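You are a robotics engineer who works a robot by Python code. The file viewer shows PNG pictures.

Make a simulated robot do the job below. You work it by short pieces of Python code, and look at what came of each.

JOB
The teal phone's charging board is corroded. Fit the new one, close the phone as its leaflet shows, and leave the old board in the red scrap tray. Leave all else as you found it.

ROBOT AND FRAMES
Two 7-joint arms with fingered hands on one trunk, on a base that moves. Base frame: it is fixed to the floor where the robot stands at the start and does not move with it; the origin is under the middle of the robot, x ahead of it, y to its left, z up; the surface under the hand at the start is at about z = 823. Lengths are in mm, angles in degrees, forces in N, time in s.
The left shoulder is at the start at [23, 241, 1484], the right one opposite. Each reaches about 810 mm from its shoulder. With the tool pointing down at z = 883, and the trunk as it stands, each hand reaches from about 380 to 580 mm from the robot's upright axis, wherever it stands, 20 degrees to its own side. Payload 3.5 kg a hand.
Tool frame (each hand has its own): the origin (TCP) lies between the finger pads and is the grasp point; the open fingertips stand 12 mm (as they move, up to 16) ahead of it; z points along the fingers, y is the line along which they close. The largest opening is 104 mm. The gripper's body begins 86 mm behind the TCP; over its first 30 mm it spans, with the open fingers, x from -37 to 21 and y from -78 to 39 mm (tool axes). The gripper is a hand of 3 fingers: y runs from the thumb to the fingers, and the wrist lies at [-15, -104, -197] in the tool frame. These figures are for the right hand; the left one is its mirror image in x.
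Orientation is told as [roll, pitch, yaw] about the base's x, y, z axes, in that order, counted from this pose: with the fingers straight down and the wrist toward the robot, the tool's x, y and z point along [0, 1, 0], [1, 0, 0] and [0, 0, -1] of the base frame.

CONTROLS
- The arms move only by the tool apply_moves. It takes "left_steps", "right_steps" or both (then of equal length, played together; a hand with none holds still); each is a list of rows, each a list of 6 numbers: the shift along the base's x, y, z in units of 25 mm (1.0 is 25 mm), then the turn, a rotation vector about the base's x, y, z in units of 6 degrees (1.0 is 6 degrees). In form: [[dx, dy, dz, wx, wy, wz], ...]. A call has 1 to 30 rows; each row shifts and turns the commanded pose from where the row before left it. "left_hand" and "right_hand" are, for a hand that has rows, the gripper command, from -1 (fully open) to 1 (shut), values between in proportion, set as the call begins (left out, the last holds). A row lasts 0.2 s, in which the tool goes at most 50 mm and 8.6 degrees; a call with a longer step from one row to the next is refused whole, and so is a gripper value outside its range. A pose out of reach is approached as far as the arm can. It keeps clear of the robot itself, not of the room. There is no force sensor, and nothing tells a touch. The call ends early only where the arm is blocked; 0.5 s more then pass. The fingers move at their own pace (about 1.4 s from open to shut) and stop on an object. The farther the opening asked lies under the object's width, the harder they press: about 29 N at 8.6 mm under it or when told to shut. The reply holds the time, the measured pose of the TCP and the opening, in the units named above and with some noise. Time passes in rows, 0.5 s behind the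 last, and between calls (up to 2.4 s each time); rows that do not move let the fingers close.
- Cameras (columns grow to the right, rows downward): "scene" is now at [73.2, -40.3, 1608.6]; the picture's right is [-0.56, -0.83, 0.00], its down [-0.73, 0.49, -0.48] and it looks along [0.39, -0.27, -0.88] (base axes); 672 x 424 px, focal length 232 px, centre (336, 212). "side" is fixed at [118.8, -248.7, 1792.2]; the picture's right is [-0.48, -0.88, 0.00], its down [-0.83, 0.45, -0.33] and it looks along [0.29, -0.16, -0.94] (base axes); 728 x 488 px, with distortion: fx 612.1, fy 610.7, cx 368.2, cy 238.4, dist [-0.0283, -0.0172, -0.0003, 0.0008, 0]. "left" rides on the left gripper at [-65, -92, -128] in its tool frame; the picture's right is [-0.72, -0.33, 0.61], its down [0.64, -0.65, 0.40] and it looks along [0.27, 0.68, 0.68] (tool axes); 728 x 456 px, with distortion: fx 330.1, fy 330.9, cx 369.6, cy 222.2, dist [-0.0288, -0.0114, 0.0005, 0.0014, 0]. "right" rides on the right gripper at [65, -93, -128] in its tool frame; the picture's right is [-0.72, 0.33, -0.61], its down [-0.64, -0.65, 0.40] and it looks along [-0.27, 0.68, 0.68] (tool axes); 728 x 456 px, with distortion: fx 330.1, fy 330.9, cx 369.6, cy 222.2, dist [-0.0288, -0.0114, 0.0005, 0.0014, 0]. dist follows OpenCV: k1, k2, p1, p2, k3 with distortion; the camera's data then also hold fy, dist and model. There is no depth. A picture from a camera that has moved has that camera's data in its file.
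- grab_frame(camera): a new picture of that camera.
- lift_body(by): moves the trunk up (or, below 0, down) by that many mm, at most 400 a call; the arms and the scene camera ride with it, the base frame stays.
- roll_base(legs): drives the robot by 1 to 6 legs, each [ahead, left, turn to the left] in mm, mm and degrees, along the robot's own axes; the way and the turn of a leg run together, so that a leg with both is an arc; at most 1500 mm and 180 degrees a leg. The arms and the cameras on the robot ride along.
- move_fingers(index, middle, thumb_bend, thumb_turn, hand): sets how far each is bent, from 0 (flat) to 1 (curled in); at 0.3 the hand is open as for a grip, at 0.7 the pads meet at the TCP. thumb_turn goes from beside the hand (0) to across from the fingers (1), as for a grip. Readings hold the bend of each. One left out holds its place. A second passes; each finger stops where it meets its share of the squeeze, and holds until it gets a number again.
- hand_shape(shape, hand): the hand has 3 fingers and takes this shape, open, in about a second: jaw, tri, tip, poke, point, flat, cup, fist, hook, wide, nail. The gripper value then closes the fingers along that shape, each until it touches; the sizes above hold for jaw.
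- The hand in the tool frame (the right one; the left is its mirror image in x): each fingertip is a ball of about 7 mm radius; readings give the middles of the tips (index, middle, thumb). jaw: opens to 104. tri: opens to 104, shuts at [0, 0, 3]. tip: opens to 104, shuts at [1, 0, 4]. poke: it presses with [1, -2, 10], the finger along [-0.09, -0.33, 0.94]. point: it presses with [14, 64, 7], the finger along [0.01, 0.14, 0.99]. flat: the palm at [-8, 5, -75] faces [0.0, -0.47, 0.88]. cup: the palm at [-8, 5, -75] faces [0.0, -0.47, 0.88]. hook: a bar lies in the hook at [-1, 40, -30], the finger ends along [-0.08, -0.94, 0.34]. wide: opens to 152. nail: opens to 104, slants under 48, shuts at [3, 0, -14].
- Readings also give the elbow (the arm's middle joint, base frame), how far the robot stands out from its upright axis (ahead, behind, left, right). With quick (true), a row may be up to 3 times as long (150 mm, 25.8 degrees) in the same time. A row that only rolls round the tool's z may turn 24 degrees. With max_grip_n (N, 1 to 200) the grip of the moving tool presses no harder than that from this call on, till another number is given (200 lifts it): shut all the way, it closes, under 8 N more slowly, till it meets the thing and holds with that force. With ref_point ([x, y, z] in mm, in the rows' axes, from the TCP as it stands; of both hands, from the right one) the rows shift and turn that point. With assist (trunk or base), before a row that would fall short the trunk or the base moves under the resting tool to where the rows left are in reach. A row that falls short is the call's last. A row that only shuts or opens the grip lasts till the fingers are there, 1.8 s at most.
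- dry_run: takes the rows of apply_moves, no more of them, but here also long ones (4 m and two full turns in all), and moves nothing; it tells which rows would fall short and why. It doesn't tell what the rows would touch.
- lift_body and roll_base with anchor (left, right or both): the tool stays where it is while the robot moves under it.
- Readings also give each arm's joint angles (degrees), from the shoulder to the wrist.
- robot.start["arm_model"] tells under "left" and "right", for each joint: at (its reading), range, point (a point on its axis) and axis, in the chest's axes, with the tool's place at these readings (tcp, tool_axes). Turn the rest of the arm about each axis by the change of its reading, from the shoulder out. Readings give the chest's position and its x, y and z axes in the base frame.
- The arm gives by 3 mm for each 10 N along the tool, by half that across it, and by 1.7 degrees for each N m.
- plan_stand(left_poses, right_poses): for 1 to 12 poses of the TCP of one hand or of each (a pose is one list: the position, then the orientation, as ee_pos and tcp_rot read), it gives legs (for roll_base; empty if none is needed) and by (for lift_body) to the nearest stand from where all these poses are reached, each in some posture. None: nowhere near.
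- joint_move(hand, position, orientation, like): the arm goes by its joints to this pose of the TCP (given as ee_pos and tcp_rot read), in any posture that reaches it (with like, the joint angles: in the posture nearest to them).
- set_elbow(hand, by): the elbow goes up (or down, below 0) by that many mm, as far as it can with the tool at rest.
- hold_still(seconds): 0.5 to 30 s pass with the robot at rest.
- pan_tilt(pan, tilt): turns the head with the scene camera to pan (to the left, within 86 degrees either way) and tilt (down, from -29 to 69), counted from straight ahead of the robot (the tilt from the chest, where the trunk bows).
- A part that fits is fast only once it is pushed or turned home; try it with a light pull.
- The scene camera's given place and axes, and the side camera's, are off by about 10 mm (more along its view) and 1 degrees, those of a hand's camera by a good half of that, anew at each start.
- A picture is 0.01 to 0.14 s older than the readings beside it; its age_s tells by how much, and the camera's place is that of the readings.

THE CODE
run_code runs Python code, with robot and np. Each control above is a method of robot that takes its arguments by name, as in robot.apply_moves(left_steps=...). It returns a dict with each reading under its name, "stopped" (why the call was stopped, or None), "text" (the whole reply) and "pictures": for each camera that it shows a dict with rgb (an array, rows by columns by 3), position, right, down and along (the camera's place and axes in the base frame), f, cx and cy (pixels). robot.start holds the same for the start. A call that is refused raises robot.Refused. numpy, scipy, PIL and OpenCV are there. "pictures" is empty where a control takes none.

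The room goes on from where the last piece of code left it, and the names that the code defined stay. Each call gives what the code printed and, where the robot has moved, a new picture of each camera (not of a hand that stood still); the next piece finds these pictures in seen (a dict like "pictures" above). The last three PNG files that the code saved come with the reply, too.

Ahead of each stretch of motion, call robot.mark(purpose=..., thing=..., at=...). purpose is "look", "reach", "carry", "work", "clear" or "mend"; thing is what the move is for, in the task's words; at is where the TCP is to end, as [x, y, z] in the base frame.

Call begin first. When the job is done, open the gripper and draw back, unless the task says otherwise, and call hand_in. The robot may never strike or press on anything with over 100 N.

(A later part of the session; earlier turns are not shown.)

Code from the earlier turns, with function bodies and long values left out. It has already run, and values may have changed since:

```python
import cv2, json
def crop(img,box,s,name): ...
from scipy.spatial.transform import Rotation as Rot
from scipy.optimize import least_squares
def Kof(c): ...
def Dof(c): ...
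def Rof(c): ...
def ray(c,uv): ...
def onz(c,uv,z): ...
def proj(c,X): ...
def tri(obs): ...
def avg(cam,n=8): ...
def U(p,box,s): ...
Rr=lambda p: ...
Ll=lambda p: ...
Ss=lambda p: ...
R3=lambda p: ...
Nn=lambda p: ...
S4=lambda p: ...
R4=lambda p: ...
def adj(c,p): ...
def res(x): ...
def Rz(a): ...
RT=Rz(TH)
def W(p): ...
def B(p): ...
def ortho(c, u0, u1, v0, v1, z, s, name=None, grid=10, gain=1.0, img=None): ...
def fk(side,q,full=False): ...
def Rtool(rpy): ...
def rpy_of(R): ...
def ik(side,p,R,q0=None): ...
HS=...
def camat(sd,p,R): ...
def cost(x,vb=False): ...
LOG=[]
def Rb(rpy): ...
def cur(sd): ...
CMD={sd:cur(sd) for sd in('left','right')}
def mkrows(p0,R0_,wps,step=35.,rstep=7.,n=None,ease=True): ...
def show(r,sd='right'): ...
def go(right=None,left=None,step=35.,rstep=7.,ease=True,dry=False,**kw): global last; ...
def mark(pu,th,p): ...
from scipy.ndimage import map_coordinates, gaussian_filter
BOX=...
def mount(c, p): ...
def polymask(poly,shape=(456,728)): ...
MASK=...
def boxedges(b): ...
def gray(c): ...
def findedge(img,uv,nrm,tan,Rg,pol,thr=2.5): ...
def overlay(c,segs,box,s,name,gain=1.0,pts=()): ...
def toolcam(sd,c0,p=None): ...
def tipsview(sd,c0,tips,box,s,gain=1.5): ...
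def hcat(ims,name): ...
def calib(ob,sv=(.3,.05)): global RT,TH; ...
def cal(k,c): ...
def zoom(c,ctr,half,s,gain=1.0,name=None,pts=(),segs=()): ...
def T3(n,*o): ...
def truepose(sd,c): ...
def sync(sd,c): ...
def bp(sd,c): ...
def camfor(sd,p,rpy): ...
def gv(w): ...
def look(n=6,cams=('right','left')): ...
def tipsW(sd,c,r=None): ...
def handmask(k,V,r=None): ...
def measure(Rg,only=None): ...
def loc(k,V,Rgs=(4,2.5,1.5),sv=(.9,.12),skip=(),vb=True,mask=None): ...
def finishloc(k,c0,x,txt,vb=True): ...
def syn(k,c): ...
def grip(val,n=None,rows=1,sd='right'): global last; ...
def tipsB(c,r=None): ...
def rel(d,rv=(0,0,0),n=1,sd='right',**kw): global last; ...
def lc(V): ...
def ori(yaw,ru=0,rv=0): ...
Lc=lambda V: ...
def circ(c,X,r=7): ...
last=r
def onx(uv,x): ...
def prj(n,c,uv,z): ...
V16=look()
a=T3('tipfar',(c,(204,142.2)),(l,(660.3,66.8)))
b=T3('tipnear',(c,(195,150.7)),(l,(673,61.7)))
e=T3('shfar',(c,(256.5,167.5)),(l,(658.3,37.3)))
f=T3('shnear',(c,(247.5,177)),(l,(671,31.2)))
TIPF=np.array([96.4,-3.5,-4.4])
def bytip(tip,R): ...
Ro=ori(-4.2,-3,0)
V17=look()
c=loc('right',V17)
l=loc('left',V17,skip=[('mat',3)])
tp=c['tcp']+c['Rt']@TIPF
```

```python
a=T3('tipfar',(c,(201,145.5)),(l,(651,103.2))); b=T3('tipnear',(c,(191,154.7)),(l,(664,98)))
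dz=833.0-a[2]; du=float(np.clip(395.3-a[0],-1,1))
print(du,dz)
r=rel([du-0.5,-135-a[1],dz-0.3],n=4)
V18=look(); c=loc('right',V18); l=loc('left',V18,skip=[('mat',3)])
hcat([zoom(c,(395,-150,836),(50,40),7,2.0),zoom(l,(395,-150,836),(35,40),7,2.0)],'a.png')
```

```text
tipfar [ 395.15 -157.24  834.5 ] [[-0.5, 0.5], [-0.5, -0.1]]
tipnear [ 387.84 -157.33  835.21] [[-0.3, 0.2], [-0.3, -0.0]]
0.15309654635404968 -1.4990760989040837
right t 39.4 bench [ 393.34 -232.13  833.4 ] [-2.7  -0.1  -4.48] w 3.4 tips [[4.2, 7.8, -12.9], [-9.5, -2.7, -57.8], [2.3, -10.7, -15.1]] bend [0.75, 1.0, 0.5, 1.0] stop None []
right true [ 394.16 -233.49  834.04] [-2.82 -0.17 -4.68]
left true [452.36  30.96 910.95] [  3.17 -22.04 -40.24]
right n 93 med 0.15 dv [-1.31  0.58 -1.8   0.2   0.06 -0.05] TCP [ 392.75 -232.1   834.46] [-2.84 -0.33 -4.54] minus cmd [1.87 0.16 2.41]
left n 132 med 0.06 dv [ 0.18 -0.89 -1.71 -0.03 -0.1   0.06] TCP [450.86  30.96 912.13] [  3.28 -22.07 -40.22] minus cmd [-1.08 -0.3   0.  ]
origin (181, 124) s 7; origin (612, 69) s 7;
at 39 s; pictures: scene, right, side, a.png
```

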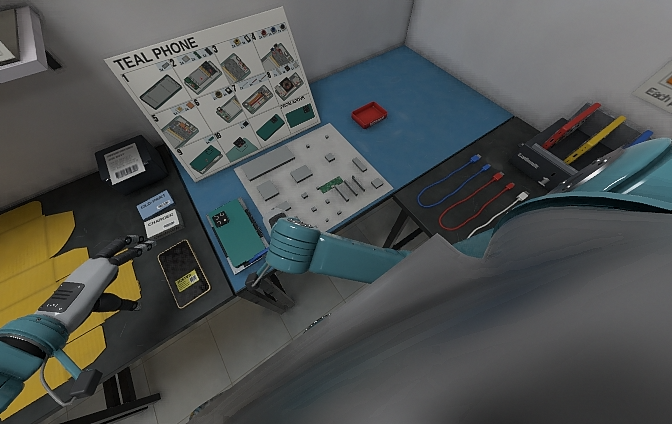

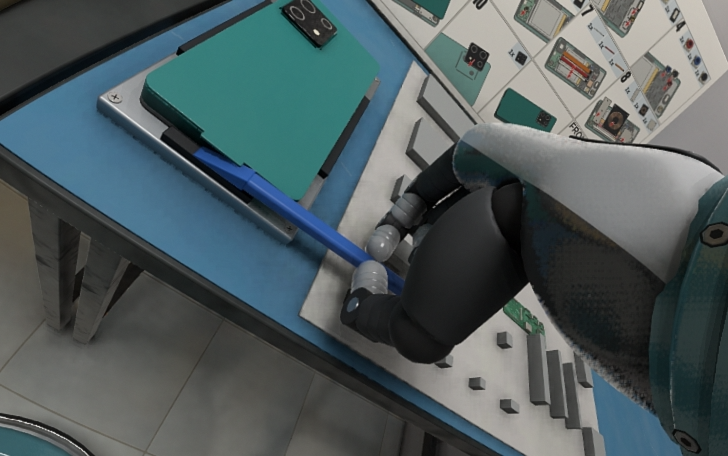

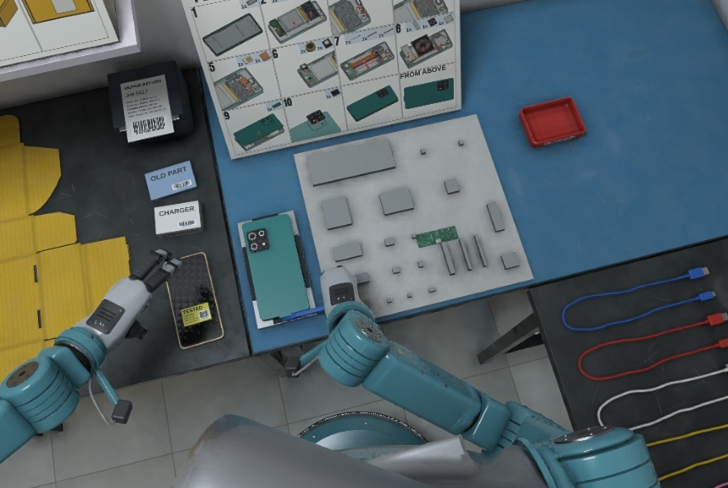

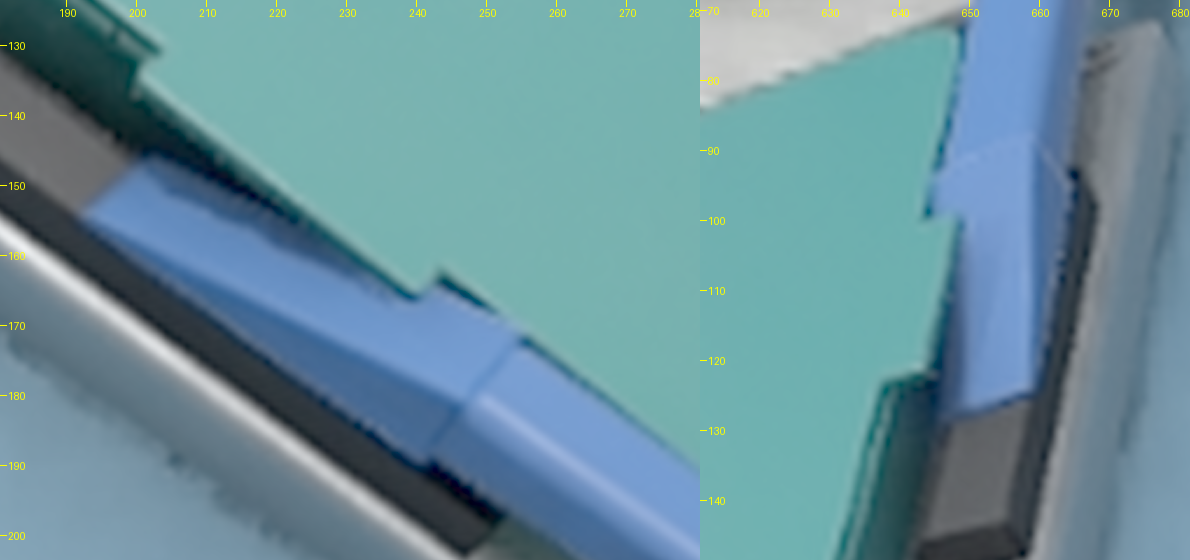

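```python
def pivot(pt_tool,rv,d=(0,0,0),n=3,**kw):
    p,R=CMD['right']; piv=p+R@np.array(pt_tool); Rn=Rot.from_rotvec(np.radians(W(rv))).as_matrix()@R
    pn=piv+W(d)-Rn@np.array(pt_tool); return rel(B(pn-p),rv,n,**kw)
mark('work','back cover tab, with the pry tool',B(CMD['right'][0])+[0,2,15])
r=pivot(TIPF,[-9,0,0],[0,0,-.8],n=4,max_grip_n=12)
V19=look(); c=loc('right',V19,skip=['ph']); l=loc('left',V19,skip=[('mat',3),'ph'])
hcat([zoom(c,(395,-140,836),(80,70),4,2.0),zoom(l,(415,-140,836),(70,70),4,2.0)],'a.png')
```

```text
right t 40.4 bench [ 392.23 -230.67  847.3 ] [-11.9   -0.9   -4.28] w 2.5 tips [[3.4, 7.0, -12.9], [-9.5, -2.7, -57.8], [2.3, -10.7, -15.1]] bend [0.75, 1.0, 0.5, 1.0] stop None []
right true [ 392.2  -230.91  847.96] [-12.04  -1.02  -4.42]
left true [452.43  31.11 910.94] [  3.17 -22.04 -40.23]
right n 75 med 0.11 dv [ 0.21  0.21 -0.28  0.1  -0.01  0.12] TCP [ 392.14 -230.81  848.22] [-11.92  -1.12  -4.42] minus cmd [1.25 0.16 1.88]
left n 92 med 0.05 dv [-0.09 -0.3  -0.54  0.08 -0.01  0.04] TCP [452.04  30.94 911.51] [  3.2  -22.09 -40.3 ] minus cmd [ 0.09 -0.33 -0.61]
origin (134, 78) s 4; origin (540, 60) s 4;
at 40 s; pictures: scene, right, side, a.png
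```

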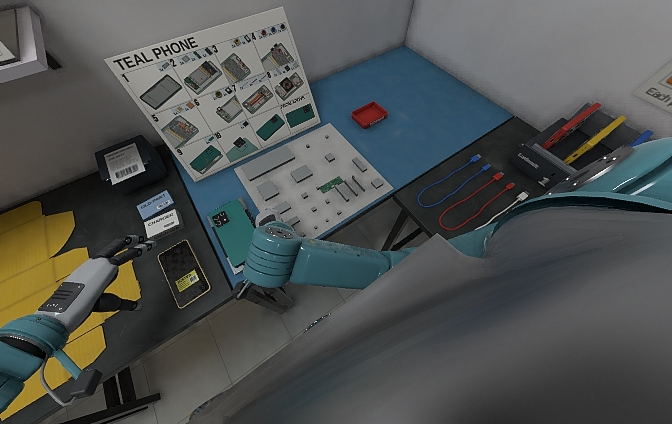

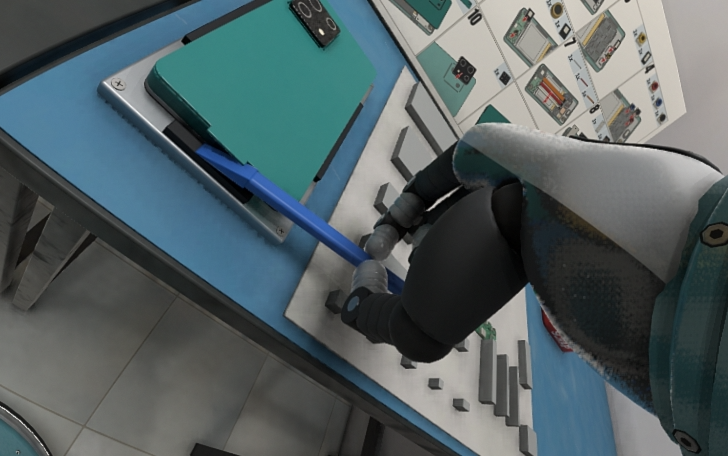

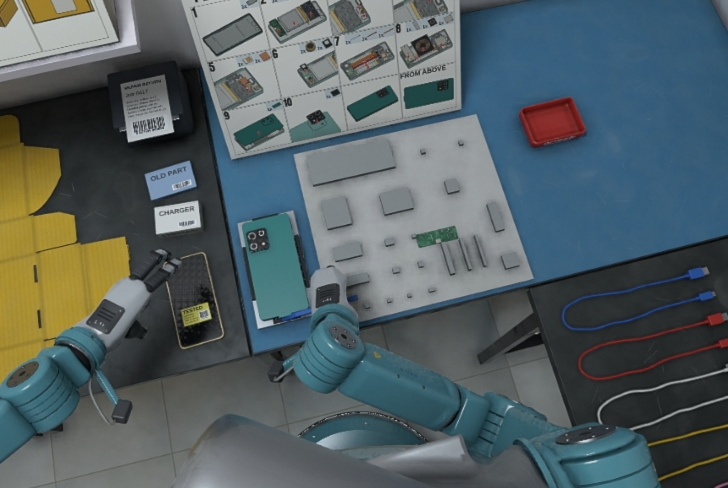

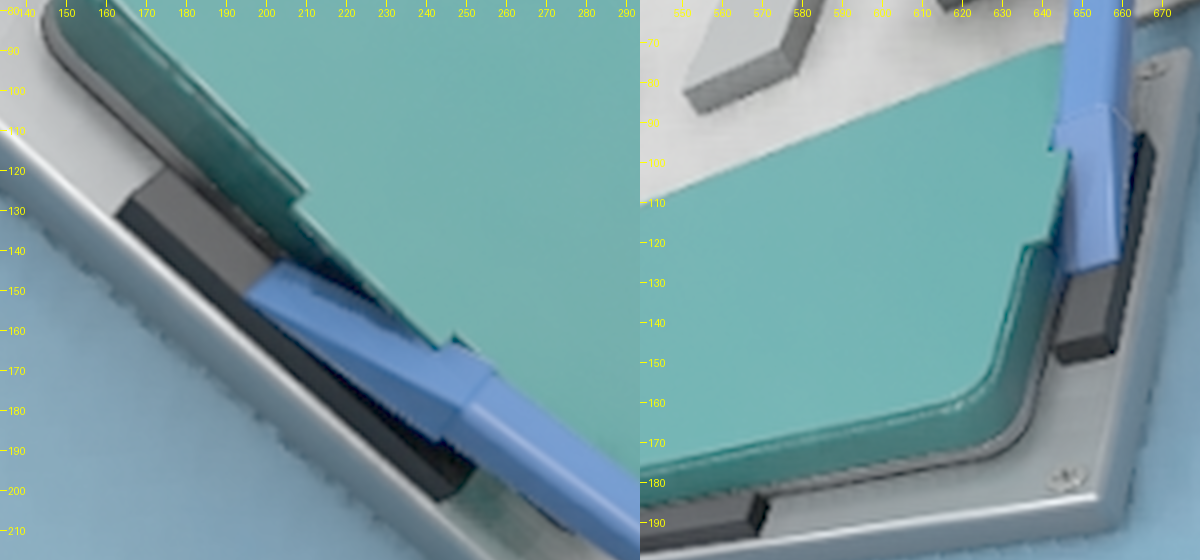

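```python
syn('left',l)
p,R=CMD['right']; piv=p+R@TIPF; Rn=Rot.from_rotvec(np.radians(W([9,0,0]))).as_matrix()@R; pn=piv+W([0,-1,0.5])-Rn@TIPF
RL=(B(pn),RT.T@Rn); print(RL[0],rpy_of(RL[1]))
lw=[([425,-90,900],[1,-6,-78]),([414,-145,872],ori(-90))]
a={'right_steps':mkrows(*CMD['right'],[(pn,Rn)],n=12),'left_steps':mkrows(*CMD['left'],[(W(p),Rb(o) if np.ndim(o)==1 else RT@o) for p,o in lw+[([414,-145,840.5],ori(-90))]],n=12)}
print(robot.dry_run(**a)['text'])
```

```text
[ 390.88 -233.26  831.75] [-2.99 -0.22 -4.19]
every row is in reach
left fingertips at the last pose, as now bent (base frame): [[343.0, -301.0, 836.0], [359.0, -306.0, 835.0], [378.0, -189.0, 838.0]]
right fingertips at the last pose, as now bent (base frame): [[327.0, -322.0, 846.0], [314.0, -329.0, 892.0], [310.0, -317.0, 848.0]]
at 40 s; pictures: scene, side
```

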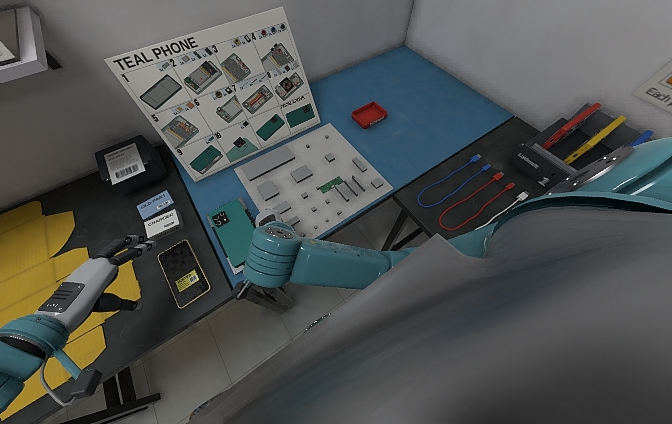

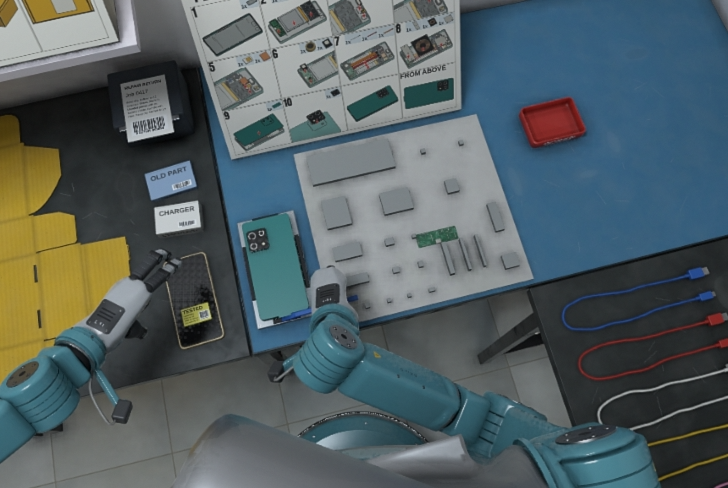

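```python
mark('reach','teal phone frame, to hold it down',[414,-144,858])
r=go(right=[RL,RL,RL],left=lw+[([414,-144,858],ori(-90))],step=28,left_hand=gv(93))
V20=look()
def handmask(k,V,r=None):
    r=r or last; c=cal(k,V[k]); H,Wd=c['rgb'].shape[:2]; m=np.zeros((H,Wd),np.uint8)
    if k in MASK: m|=MASK[k].astype(np.uint8)
    for sd,sg in(('right',1),('left',-1)):
        p,R=truepose(sd,V[sd]) if sd in V else CMD[sd]; tips=np.array(r[sd+'_fingertips']); caps=[]
        for t,b in zip(tips,[(8*sg,40,-75),(-12*sg,40,-75),(0,-30,-75)]):
            b=np.array(b,float); mid=np.array([(t[0]+b[0])/2,np.sign(b[1])*max(abs(t[1])+10,45),t[2]/2-28])
            for a,e,ra,re in((t,mid,11,16),(mid,b,16,20)):
                for s in np.linspace(0,1,8): caps.append((a+(e-a)*s,ra+(re-ra)*s))
        if k!=sd: caps+=[(h[:3]*[sg,1,1],h[3]) for h in HS[4:]]
        for X,rad in caps:
            Xw=R@X+p; d=(Xw-c['position'])@c['along']
            if d>20:
                q=proj(c,Xw)
                if np.abs(q).max()<3000: cv2.circle(m,(int(q[0]),int(q[1])),int(rad*c['f']/d*1.1+2),1,-1)
    return m>0
c=loc('right',V20); l=loc('left',V20)
def tipsL(l,r=None): return np.array((r or last)['left_fingertips'])@l['Rt'].T+l['tcp']
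tl=tipsL(l); print(tl)
sg=[e[:2] for b in [BOX['ph']] for e in boxedges(b)]
zoom(c,(250,130),(170,125),3.5,1.6,'a.png',segs=sg+[s for x in tl for s in circ(c,x)]);
```

```text
right t 42.9 bench [ 391.95 -233.54  832.1 ] [-2.8  -0.1  -4.38] w 2.5 tips [[3.4, 7.0, -12.9], [-9.5, -2.7, -57.8], [2.3, -10.7, -15.1]] bend [0.75, 1.0, 0.5, 1.0] stop None []
left t 42.9 bench [ 415.3  -145.44  859.4 ] [ -0.1    0.3  -89.88] w 91.5 tips [[-6.2, 52.7, 3.9], [9.8, 53.2, 4.5], [0.3, -54.9, 2.7]] bend [0.35, 0.34, 0.35, 0.98] stop None []
right true [ 391.85 -232.55  833.9 ] [-2.76 -0.01 -4.45]
left true [ 414.98 -144.38  859.33] [ -0.1    0.23 -90.  ]
right n 63 med 0.12 dv [ 0.01  0.76 -1.87  0.15 -0.02 -0.12] TCP [ 390.44 -232.12  835.  ] [-2.79 -0.07 -4.27] minus cmd [-0.44  1.13  3.24]
left n 23 med 0.15 dv [-0.8   0.24  0.56 -0.06 -0.06 -0.02] TCP [ 416.06 -144.79  859.39] [ -0.05   0.23 -89.92] minus cmd [ 2.06 -0.79  1.39]
[[ 409.93 -197.49  855.29]
 [ 425.93 -197.96  854.67]
 [ 416.29  -89.88  856.91]]
origin (80, 5) s 3.5;
at 43 s; pictures: scene, right, left, side, a.png
```

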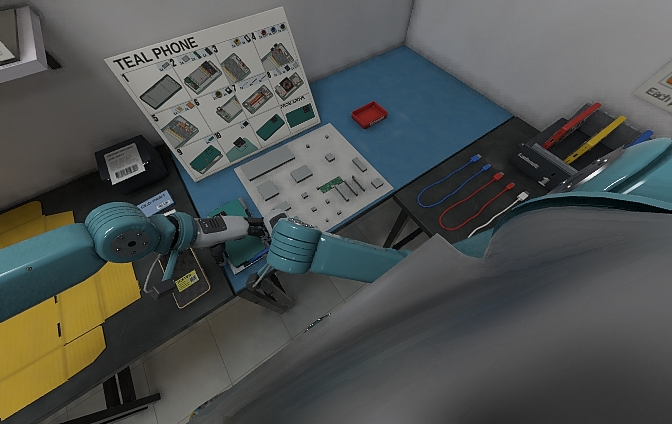

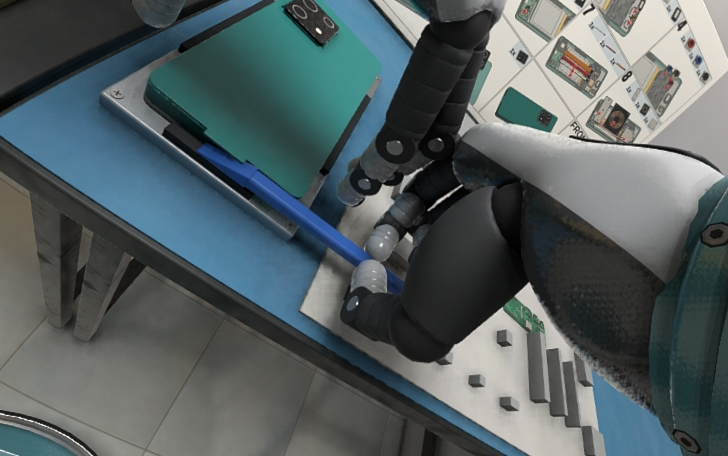

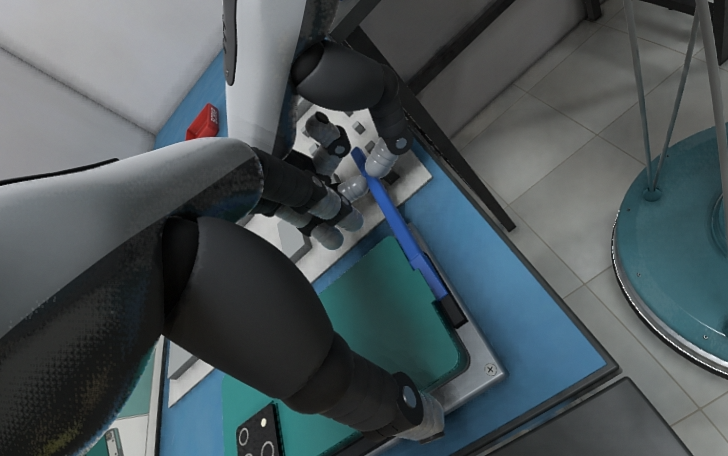

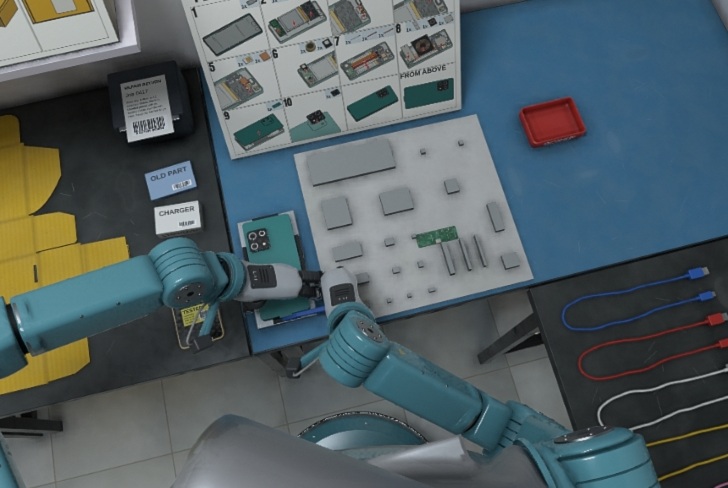

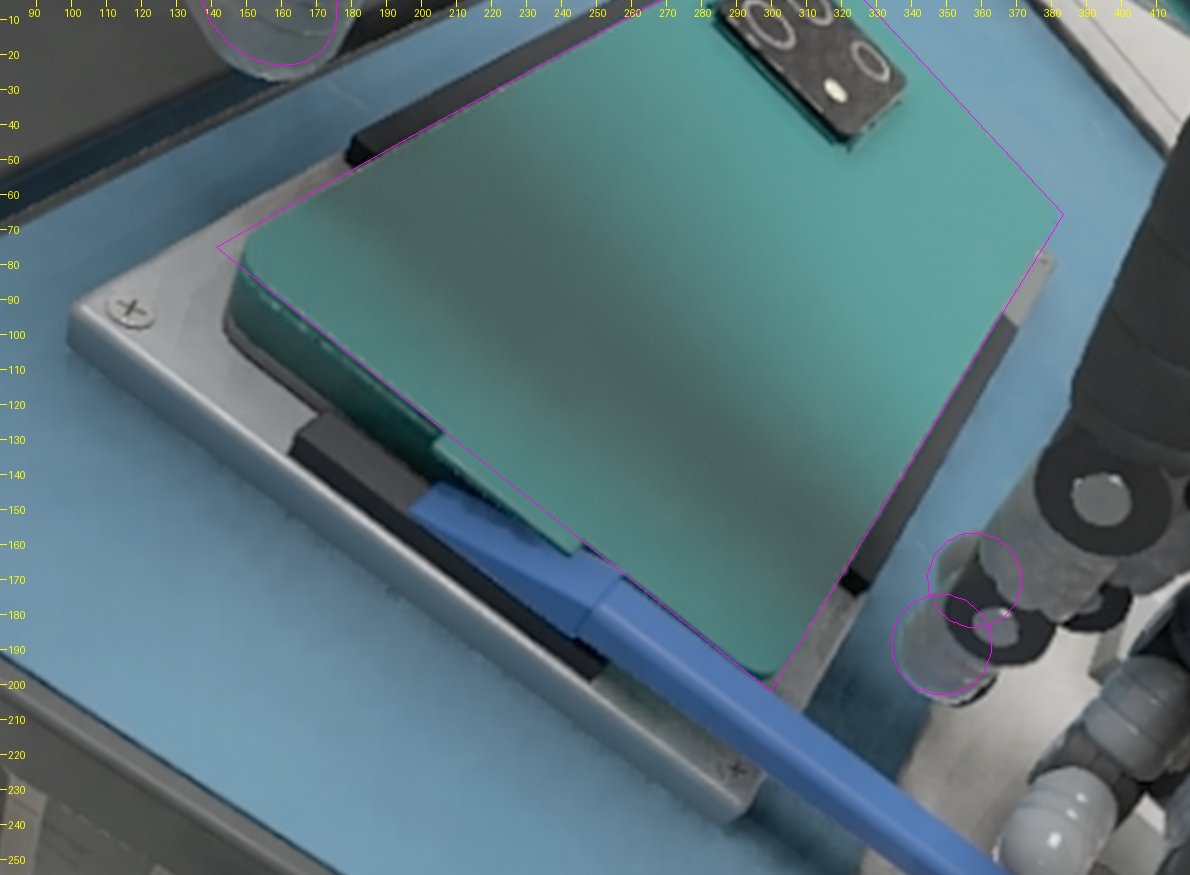

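```python
mark('reach','teal phone frame, to hold it down',[414,-144.5,841])
r=rel([-2,0,-18.3],[-.7,0,0],n=3,sd='left')
r=grip(1,25,sd='left')
V21=look(); c=loc('right',V21); l=loc('left',V21); tl=tipsL(l); print(tl)
zoom(c,(250,130),(130,110),4,1.8,'a.png',segs=[s for x in tl for s in circ(c,x)]);
```

```text
left t 43.7 bench [ 413.48 -145.19  840.  ] [ -0.1   -0.3  -89.88] w 91.6 tips [[-6.2, 52.7, 3.9], [11.1, 53.7, 4.1], [0.3, -54.9, 2.7]] bend [0.35, 0.34, 0.35, 0.98] stop None []
left t 45.1 bench [ 414.22 -144.48  840.5 ] [ -0.1   -0.3  -89.88] w 74.8 tips [[-5.9, 43.6, 3.9], [11.0, 42.5, 3.9], [0.1, -46.7, 2.7]] bend [0.43, 0.42, 0.41, 0.99] stop None []
right true [ 391.7  -234.63  834.56] [-3.09 -0.04 -4.33]
left true [ 414.23 -143.79  840.28] [ -0.11  -0.32 -89.79]
right n 47 med 0.10 dv [-0.46  0.51  0.41  0.07 -0.01  0.03] TCP [ 391.64 -234.61  833.82] [-3.04 -0.08 -4.3 ] minus cmd [ 0.76 -1.35  2.07]
left n 22 med 0.18 dv [-0.56 -0.86  0.84 -0.06 -0.08  0.03] TCP [ 414.58 -145.04  840.52] [ -0.02  -0.31 -89.75] minus cmd [ 2.58 -1.04  0.82]
[[ 408.87 -188.68  836.86]
 [ 425.77 -187.51  836.85]
 [ 414.48  -98.35  837.56]]
origin (120, 20) s 4;
at 45 s; pictures: scene, left, side, a.png
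```

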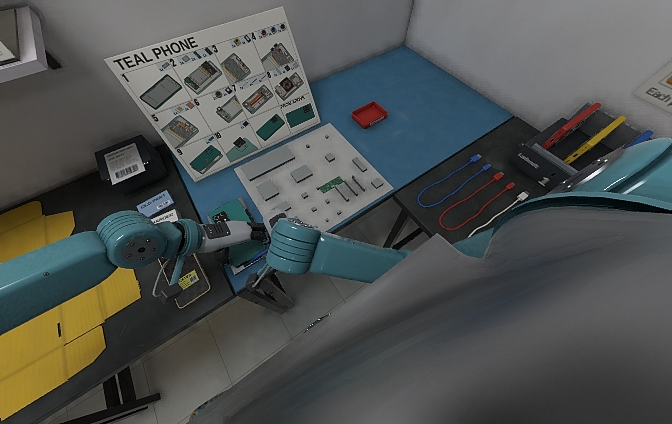

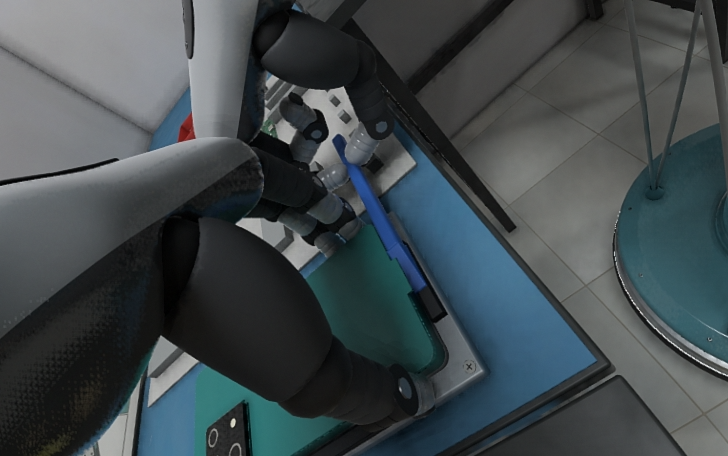

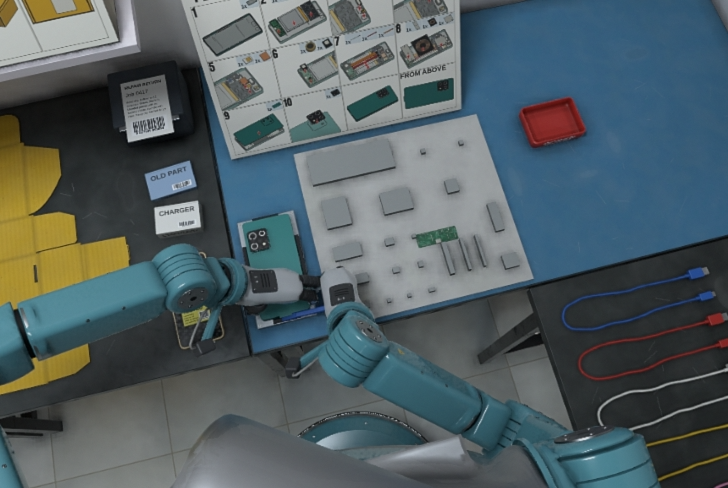

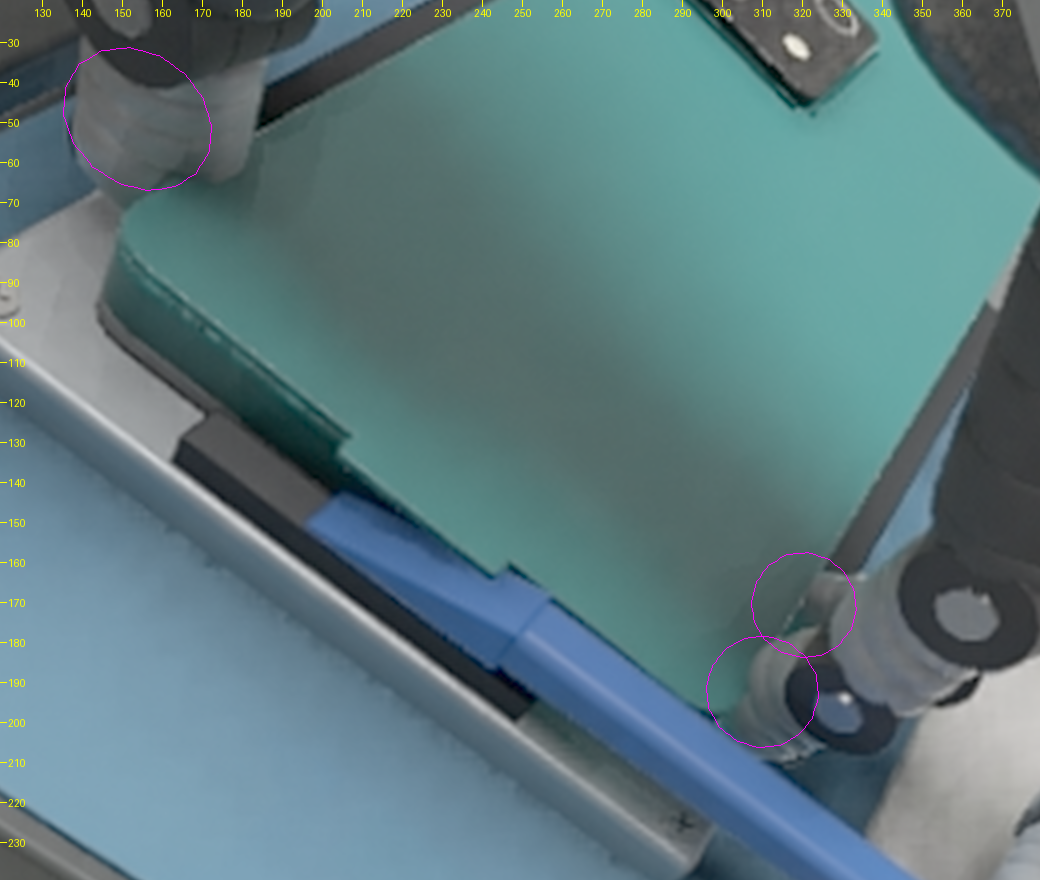

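```python
def both(dr,rvr,dl,rvl=(0,0,0),n=4,**kw):
    global last
    a={}; new={}
    for sd,d,rv in(('right',dr,rvr),('left',dl,rvl)):
        p,R=CMD[sd]; new[sd]=(p+W(d),Rot.from_rotvec(np.radians(W(rv))).as_matrix()@R); a[sd+'_steps']=mkrows(p,R,[new[sd]],n=n,ease=False)
    r=robot.apply_moves(**a,**kw); last=r; LOG.append(r); CMD.update(new); show(r); show(r,'left'); return r
mark('work','back cover tab, with the pry tool',B(CMD['right'][0])+[0,4,19])
r=both([0,4,19],[-7,0,0],[0,0,-1.5],n=4)
V22=look(); c=loc('right',V22,skip=['ph']); l=loc('left',V22,skip=['ph'])
hcat([zoom(c,(395,-140,836),(90,90),3.6,2.0),zoom(l,(395,-140,836),(70,90),3.6,2.0)],'a.png')
```

```text
right t 46.4 bench [ 392.79 -227.73  853.4 ] [-9.7  -0.8  -4.28] w 2.0 tips [[3.4, 7.0, -12.9], [-9.5, -2.7, -57.8], [2.3, -10.7, -15.1]] bend [0.75, 1.0, 0.5, 1.0] stop None []
left t 46.4 bench [ 413.48 -145.61  839.9 ] [  0.    -0.3  -89.98] w 74.5 tips [[-6.4, 42.6, 3.7], [11.7, 41.9, 4.1], [0.2, -46.6, 3.7]] bend [0.43, 0.43, 0.41, 0.99] stop None []
right true [ 393.01 -229.92  853.51] [-9.78 -0.79 -4.35]
left true [ 412.08 -143.72  839.23] [  0.04  -0.36 -89.94]
right n 44 med 0.11 dv [-0.91 -0.74 -1.93  0.05  0.03  0.03] TCP [ 392.16 -228.01  854.34] [-9.77 -0.86 -4.34] minus cmd [1.27 1.25 3.59]
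left n 16 med 0.11 dv [-2.62  0.07  1.33  0.06 -0.1  -0.08] TCP [ 414.43 -145.64  840.09] [  0.03  -0.49 -89.89] minus cmd [ 2.43 -1.64  1.89]
origin (121, 73) s 3.6; origin (339, 196) s 3.6;
at 46 s; pictures: scene, right, side, a.png
```

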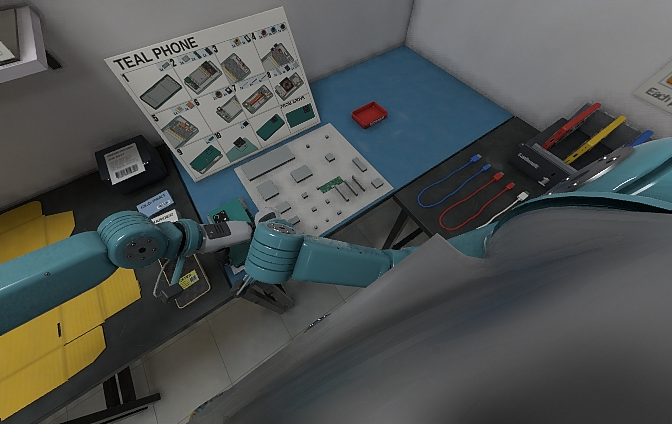

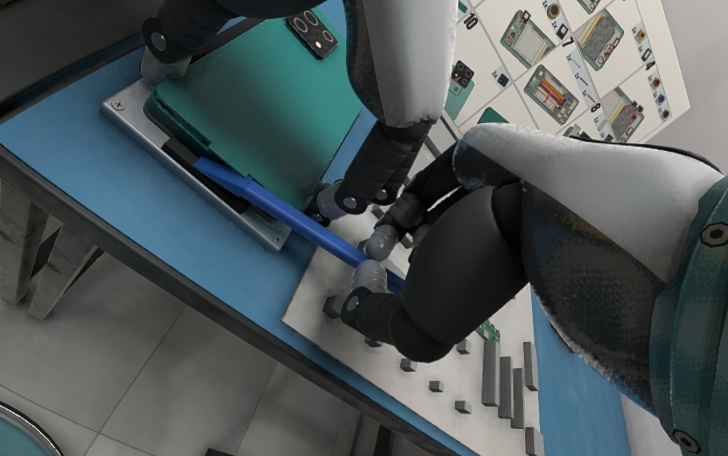

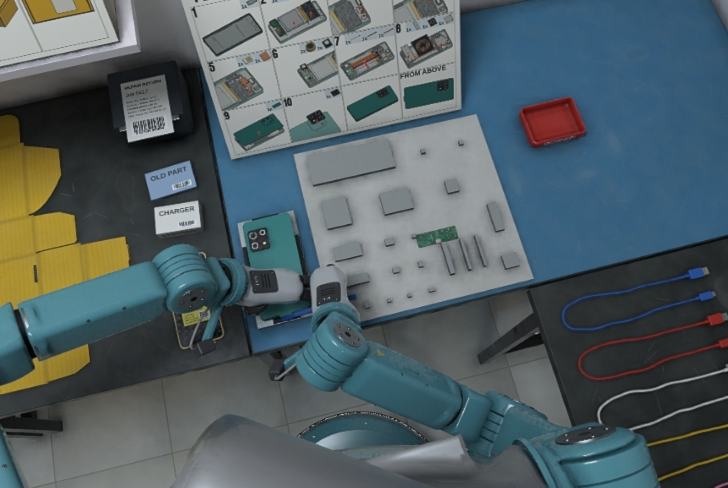

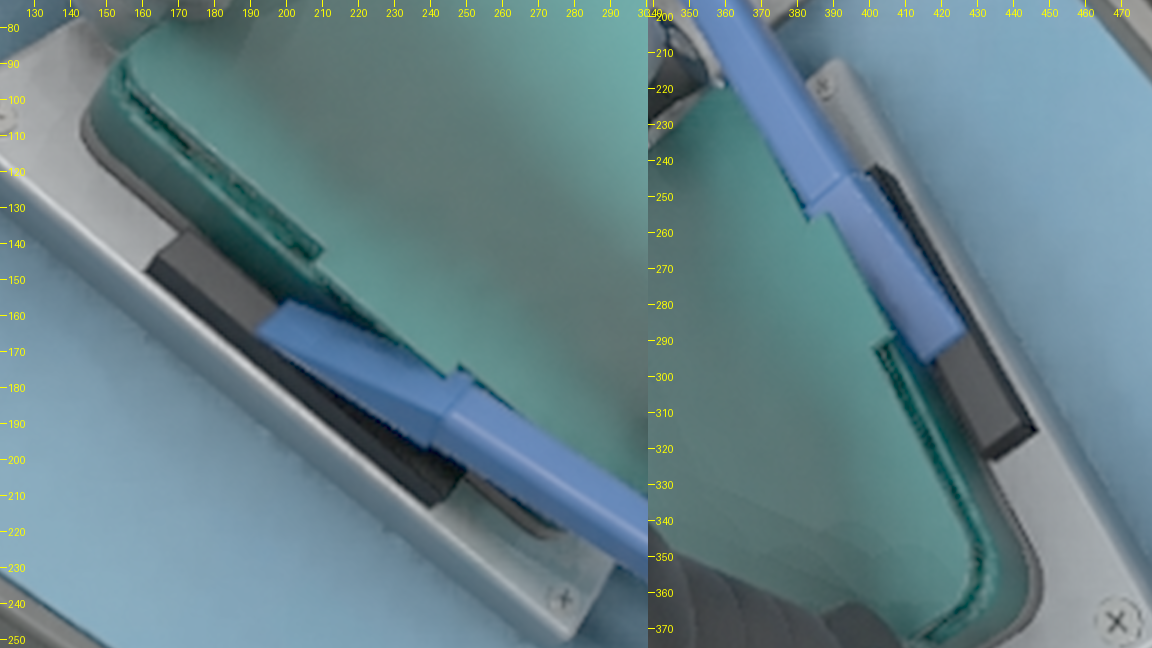

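```python
syn('left',l)
mark('reach','back cover',[484,-145.5,848])
r=grip(gv(94),sd='left')
r=go(left=[([416,-145.5,848.5],ori(-90,-.7,0)),([484,-145.5,848.5],ori(-90,-.7,2.5))],step=22)
mark('work','back cover tab, with the pry tool',B(CMD['right'][0])+[0,13,12])
r=rel([0.5,13,12],[-6,0,0],n=3)
V23=look(); c=loc('right',V23,skip=['ph']); l=loc('left',V23,skip=['ph']); tl=tipsL(l); print(tl)
hcat([zoom(c,(285,120),(125,120),3,1.8,segs=[s for x in tl for s in circ(c,x)]),zoom(l,(470,280),(100,120),3,1.8)],'a.png')
```

```text
left t 47.9 bench [ 413.89 -145.6   837.6 ] [ -0.    -0.4  -89.88] w 95.6 tips [[-6.1, 53.8, 3.5], [11.3, 56.4, 4.3], [-0.5, -55.7, 2.7]] bend [0.34, 0.33, 0.33, 0.98] stop None []
left t 49.3 bench [ 482.36 -144.77  845.3 ] [ -2.5   -0.9  -90.08] w 94.0 tips [[-6.1, 53.8, 3.5], [11.3, 53.6, 4.4], [-0.2, -54.7, 2.7]] bend [0.34, 0.34, 0.33, 0.98] stop None []
right t 50.3 bench [ 392.81 -216.45  864.1 ] [-15.8   -1.    -4.18] w 2.1 tips [[3.4, 7.0, -12.9], [-9.5, -2.7, -57.8], [2.3, -10.7, -15.1]] bend [0.75, 1.0, 0.5, 1.0] stop None []
right true [ 392.79 -218.11  866.1 ] [-15.73  -1.02  -4.2 ]
left true [ 480.97 -143.62  845.39] [ -2.42  -0.99 -90.01]
right n 53 med 0.14 dv [-1.02 -0.26 -1.81  0.12 -0.    0.01] TCP [ 391.77 -216.27  866.43] [-15.69  -1.08  -4.11] minus cmd [ 0.39 -0.02  3.68]
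left n 27 med 0.05 dv [-1.09  0.39  0.37  0.01 -0.01  0.03] TCP [ 482.14 -144.    845.64] [ -2.39  -0.99 -90.03] minus cmd [-1.86  1.5  -2.86]
[[ 475.87 -197.84  843.33]
 [ 493.21 -197.68  841.7 ]
 [ 481.85  -89.35  842.  ]]
origin (160, 0) s 3; origin (370, 160) s 3;
at 50 s; pictures: scene, right, left, side, a.png
```

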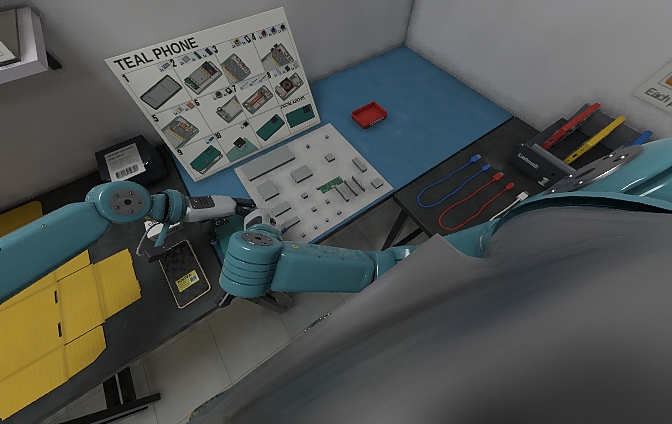

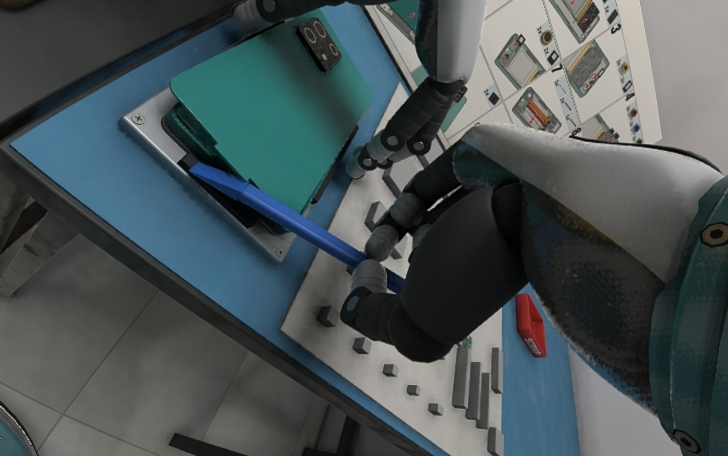

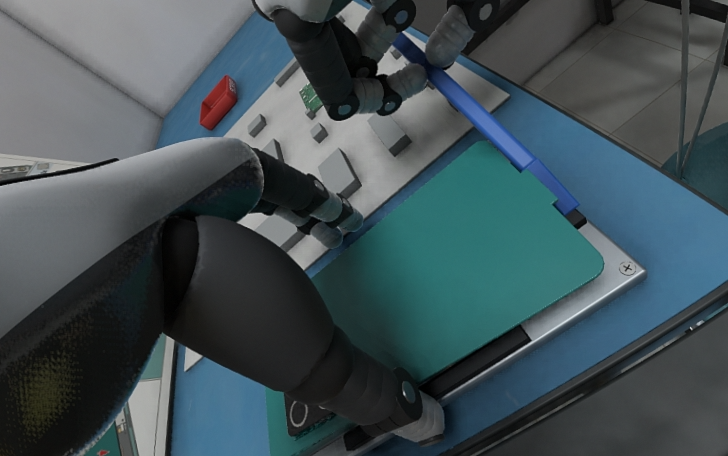

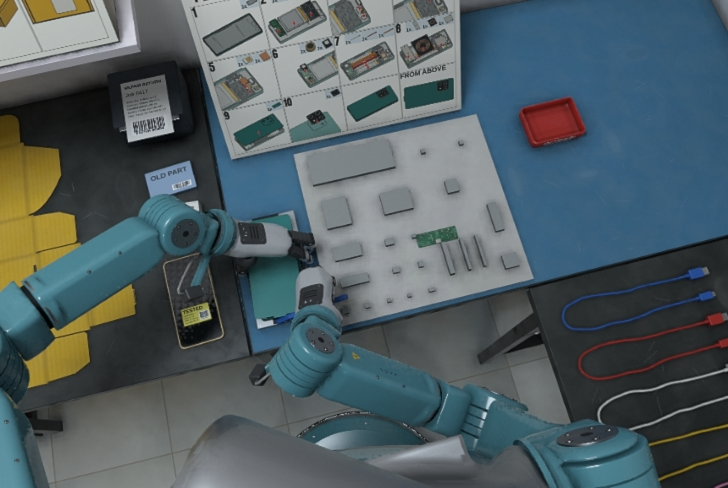

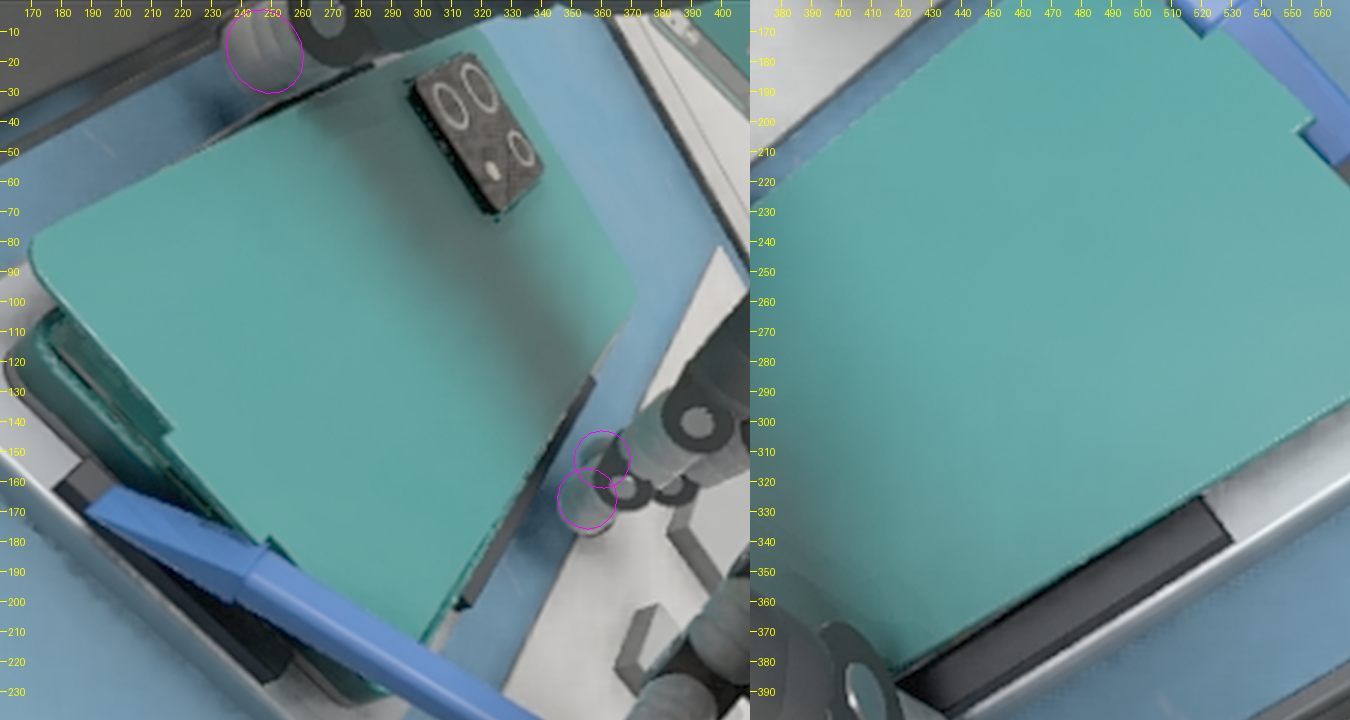

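```python
def findedgeC(img,uv,nrm,tan,Rg,thr=4):
    s=np.arange(-Rg-1,Rg+1.01,.25)
    pr=np.array([np.mean([map_coordinates(img[...,ch],[uv[1]+s*nrm[1]+k*tan[1],uv[0]+s*nrm[0]+k*tan[0]],order=3,prefilter=False,mode='nearest') for k in(-1.2,-.6,0,.6,1.2)],0) for ch in range(3)])
    g=np.linalg.norm(np.gradient(pr,.25,axis=1),axis=0)*np.exp(-.5*(s/(1.5*Rg))**2)
    i=4+np.argmax(g[4:-4])
    if i<=4 or i>=len(s)-5 or g[i]<thr: return None
    return s[i]+.25*.5*(g[i-1]-g[i+1])/(g[i-1]-2*g[i]+g[i+1]),g[i]
def xf(pose,X): return np.array(X,float)@Rot.from_rotvec(np.radians(pose[3:6])).as_matrix().T+pose[:3]
def rect(L,Wd,m=0.,z=0.): a,b=L/2,Wd/2; return [((-a,-b+m,z),(-a,b-m,z)),((a,-b+m,z),(a,b-m,z)),((-a+m,-b,z),(a-m,-b,z)),((-a+m,b,z),(a-m,b,z))]
def fitpart(views,segs,pose,sig=(3,3,3,3,3,3),Rgs=(4,2.5,1.5),pts=(),sp=4.,vb=True):
    pose=np.array(pose,float); p0=pose.copy()
    for Rg in Rgs:
        ob=[]
        for c,m in views:
            X=[];uv=[];nr=[];H,Wd=c['rgb'].shape[:2]
            for a,e in segs:
                a,e=np.array(a,float),np.array(e,float); L=np.linalg.norm(e-a)
                for t in np.linspace(0,1,max(2,int(L/sp)+1)):
                    x=a+(e-a)*t; q=proj(c,W(xf(pose,[x,x+(e-a)/L*.5])))
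                    if not(5<q[0,0]<Wd-5 and 5<q[0,1]<H-5) or (m is not None and m[int(q[0,1]),int(q[0,0])]): continue
                    tan=(q[1]-q[0])/np.linalg.norm(q[1]-q[0]); n_=np.array([-tan[1],tan[0]]); f=findedgeC(c['fl'],q[0],n_,tan,Rg)
                    if f: X.append(x); uv.append(q[0]+n_*f[0]); nr.append(n_)
            if X: ob.append((c,np.array(X),np.array(uv),np.array(nr)))
        def f(x):
            r=np.concatenate([((proj(c,W(xf(x,X)))-uv)*nr).sum(1)/.35 for c,X,uv,nr in ob]+[[]])
            pr=[(proj(c,W(xf(x,X)))-uv)/.5 for c,X,uv in pts]
            return np.r_[np.sign(r)*np.sqrt(np.log1p(r*r/2)*2),np.ravel(pr),(x-p0)/sig]
        s=least_squares(f,pose); pose=s.x
    if vb: print('pose',pose,'n',[len(o[1]) for o in ob],'med %.2f'%(np.median(np.abs(s.fun[:-6]))*.35),'sd',np.sqrt(np.diag(np.linalg.inv(s.jac.T@s.jac))))
    return pose
def fitpts(pts,pose,sig=(20,20,20,20,20,20)):
    p0=np.array(pose,float); s=least_squares(lambda x:np.r_[np.ravel([(proj(c,W(xf(x,X)))-uv)/.5 for c,X,uv in pts]),(x-p0)/sig],p0); print('pts pose',s.x,'res',s.fun[:-6]*.5); return s.x
def psegs(pose,segs): return [tuple(xf(pose,s)) for s in segs]
COV=[((-83.8,-32,0),(-83.8,-13,0)),((-83.8,13,0),(-83.8,32,0)),((83.8,-32,0),(83.8,32,0)),((-76,-40.1,0),(76,-40.1,0)),((-76,40.1,0),(76,40.1,0)),((-86.8,-8,0),(-86.8,8,0))]
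cp=[(c,(-83.8,10.1,0),(217,143)),(c,(-83.8,-10.1,0),(249.5,178)),(l,(-83.8,10.1,0),(550.7,203.5)),(l,(-83.8,-10.1,0),(520.3,172.2)),(c,(42.5,9.5,2.7),(323.5,56.3))]
po=fitpts(cp,[480,-142,845,0,3,0],(3,5,5,3,5,5))
mr,ml=handmask('right',V23),handmask('left',V23)
po=fitpart([(c,mr),(l,ml)],COV,po,pts=cp[:4])
print(xf(po,[[2,40.1,-.6],[-4,-40.1,-.6],[13,-40.1,-.6],[83.8,0,0],[-86,0,0]]))
hcat([zoom(c,(285,120),(125,120),2.5,1.8,segs=psegs(po,COV)),zoom(l,(440,295),(180,160),1.9,1.8,segs=psegs(po,COV))],'a.png')
```

```text
pts pose [ 479.47 -139.85  844.7     0.34    3.28   -2.87] res [-0.   -0.43 -0.21  0.51  0.59  0.03 -0.85 -0.02  0.06  0.07]
pose [ 479.57 -140.33  845.39    0.29    2.79   -3.15] n [101, 52] med 0.24 sd [0.03 0.03 0.04 0.07 0.03 0.03]
[[ 483.74 -100.4   844.84]
 [ 473.34 -180.14  844.84]
 [ 490.3  -181.08  844.01]
 [ 563.14 -144.92  841.31]
 [ 393.8  -135.61  849.59]]
origin (160, 0) s 2.5; origin (260, 135) s 1.9;
at 50 s; pictures: a.png
```

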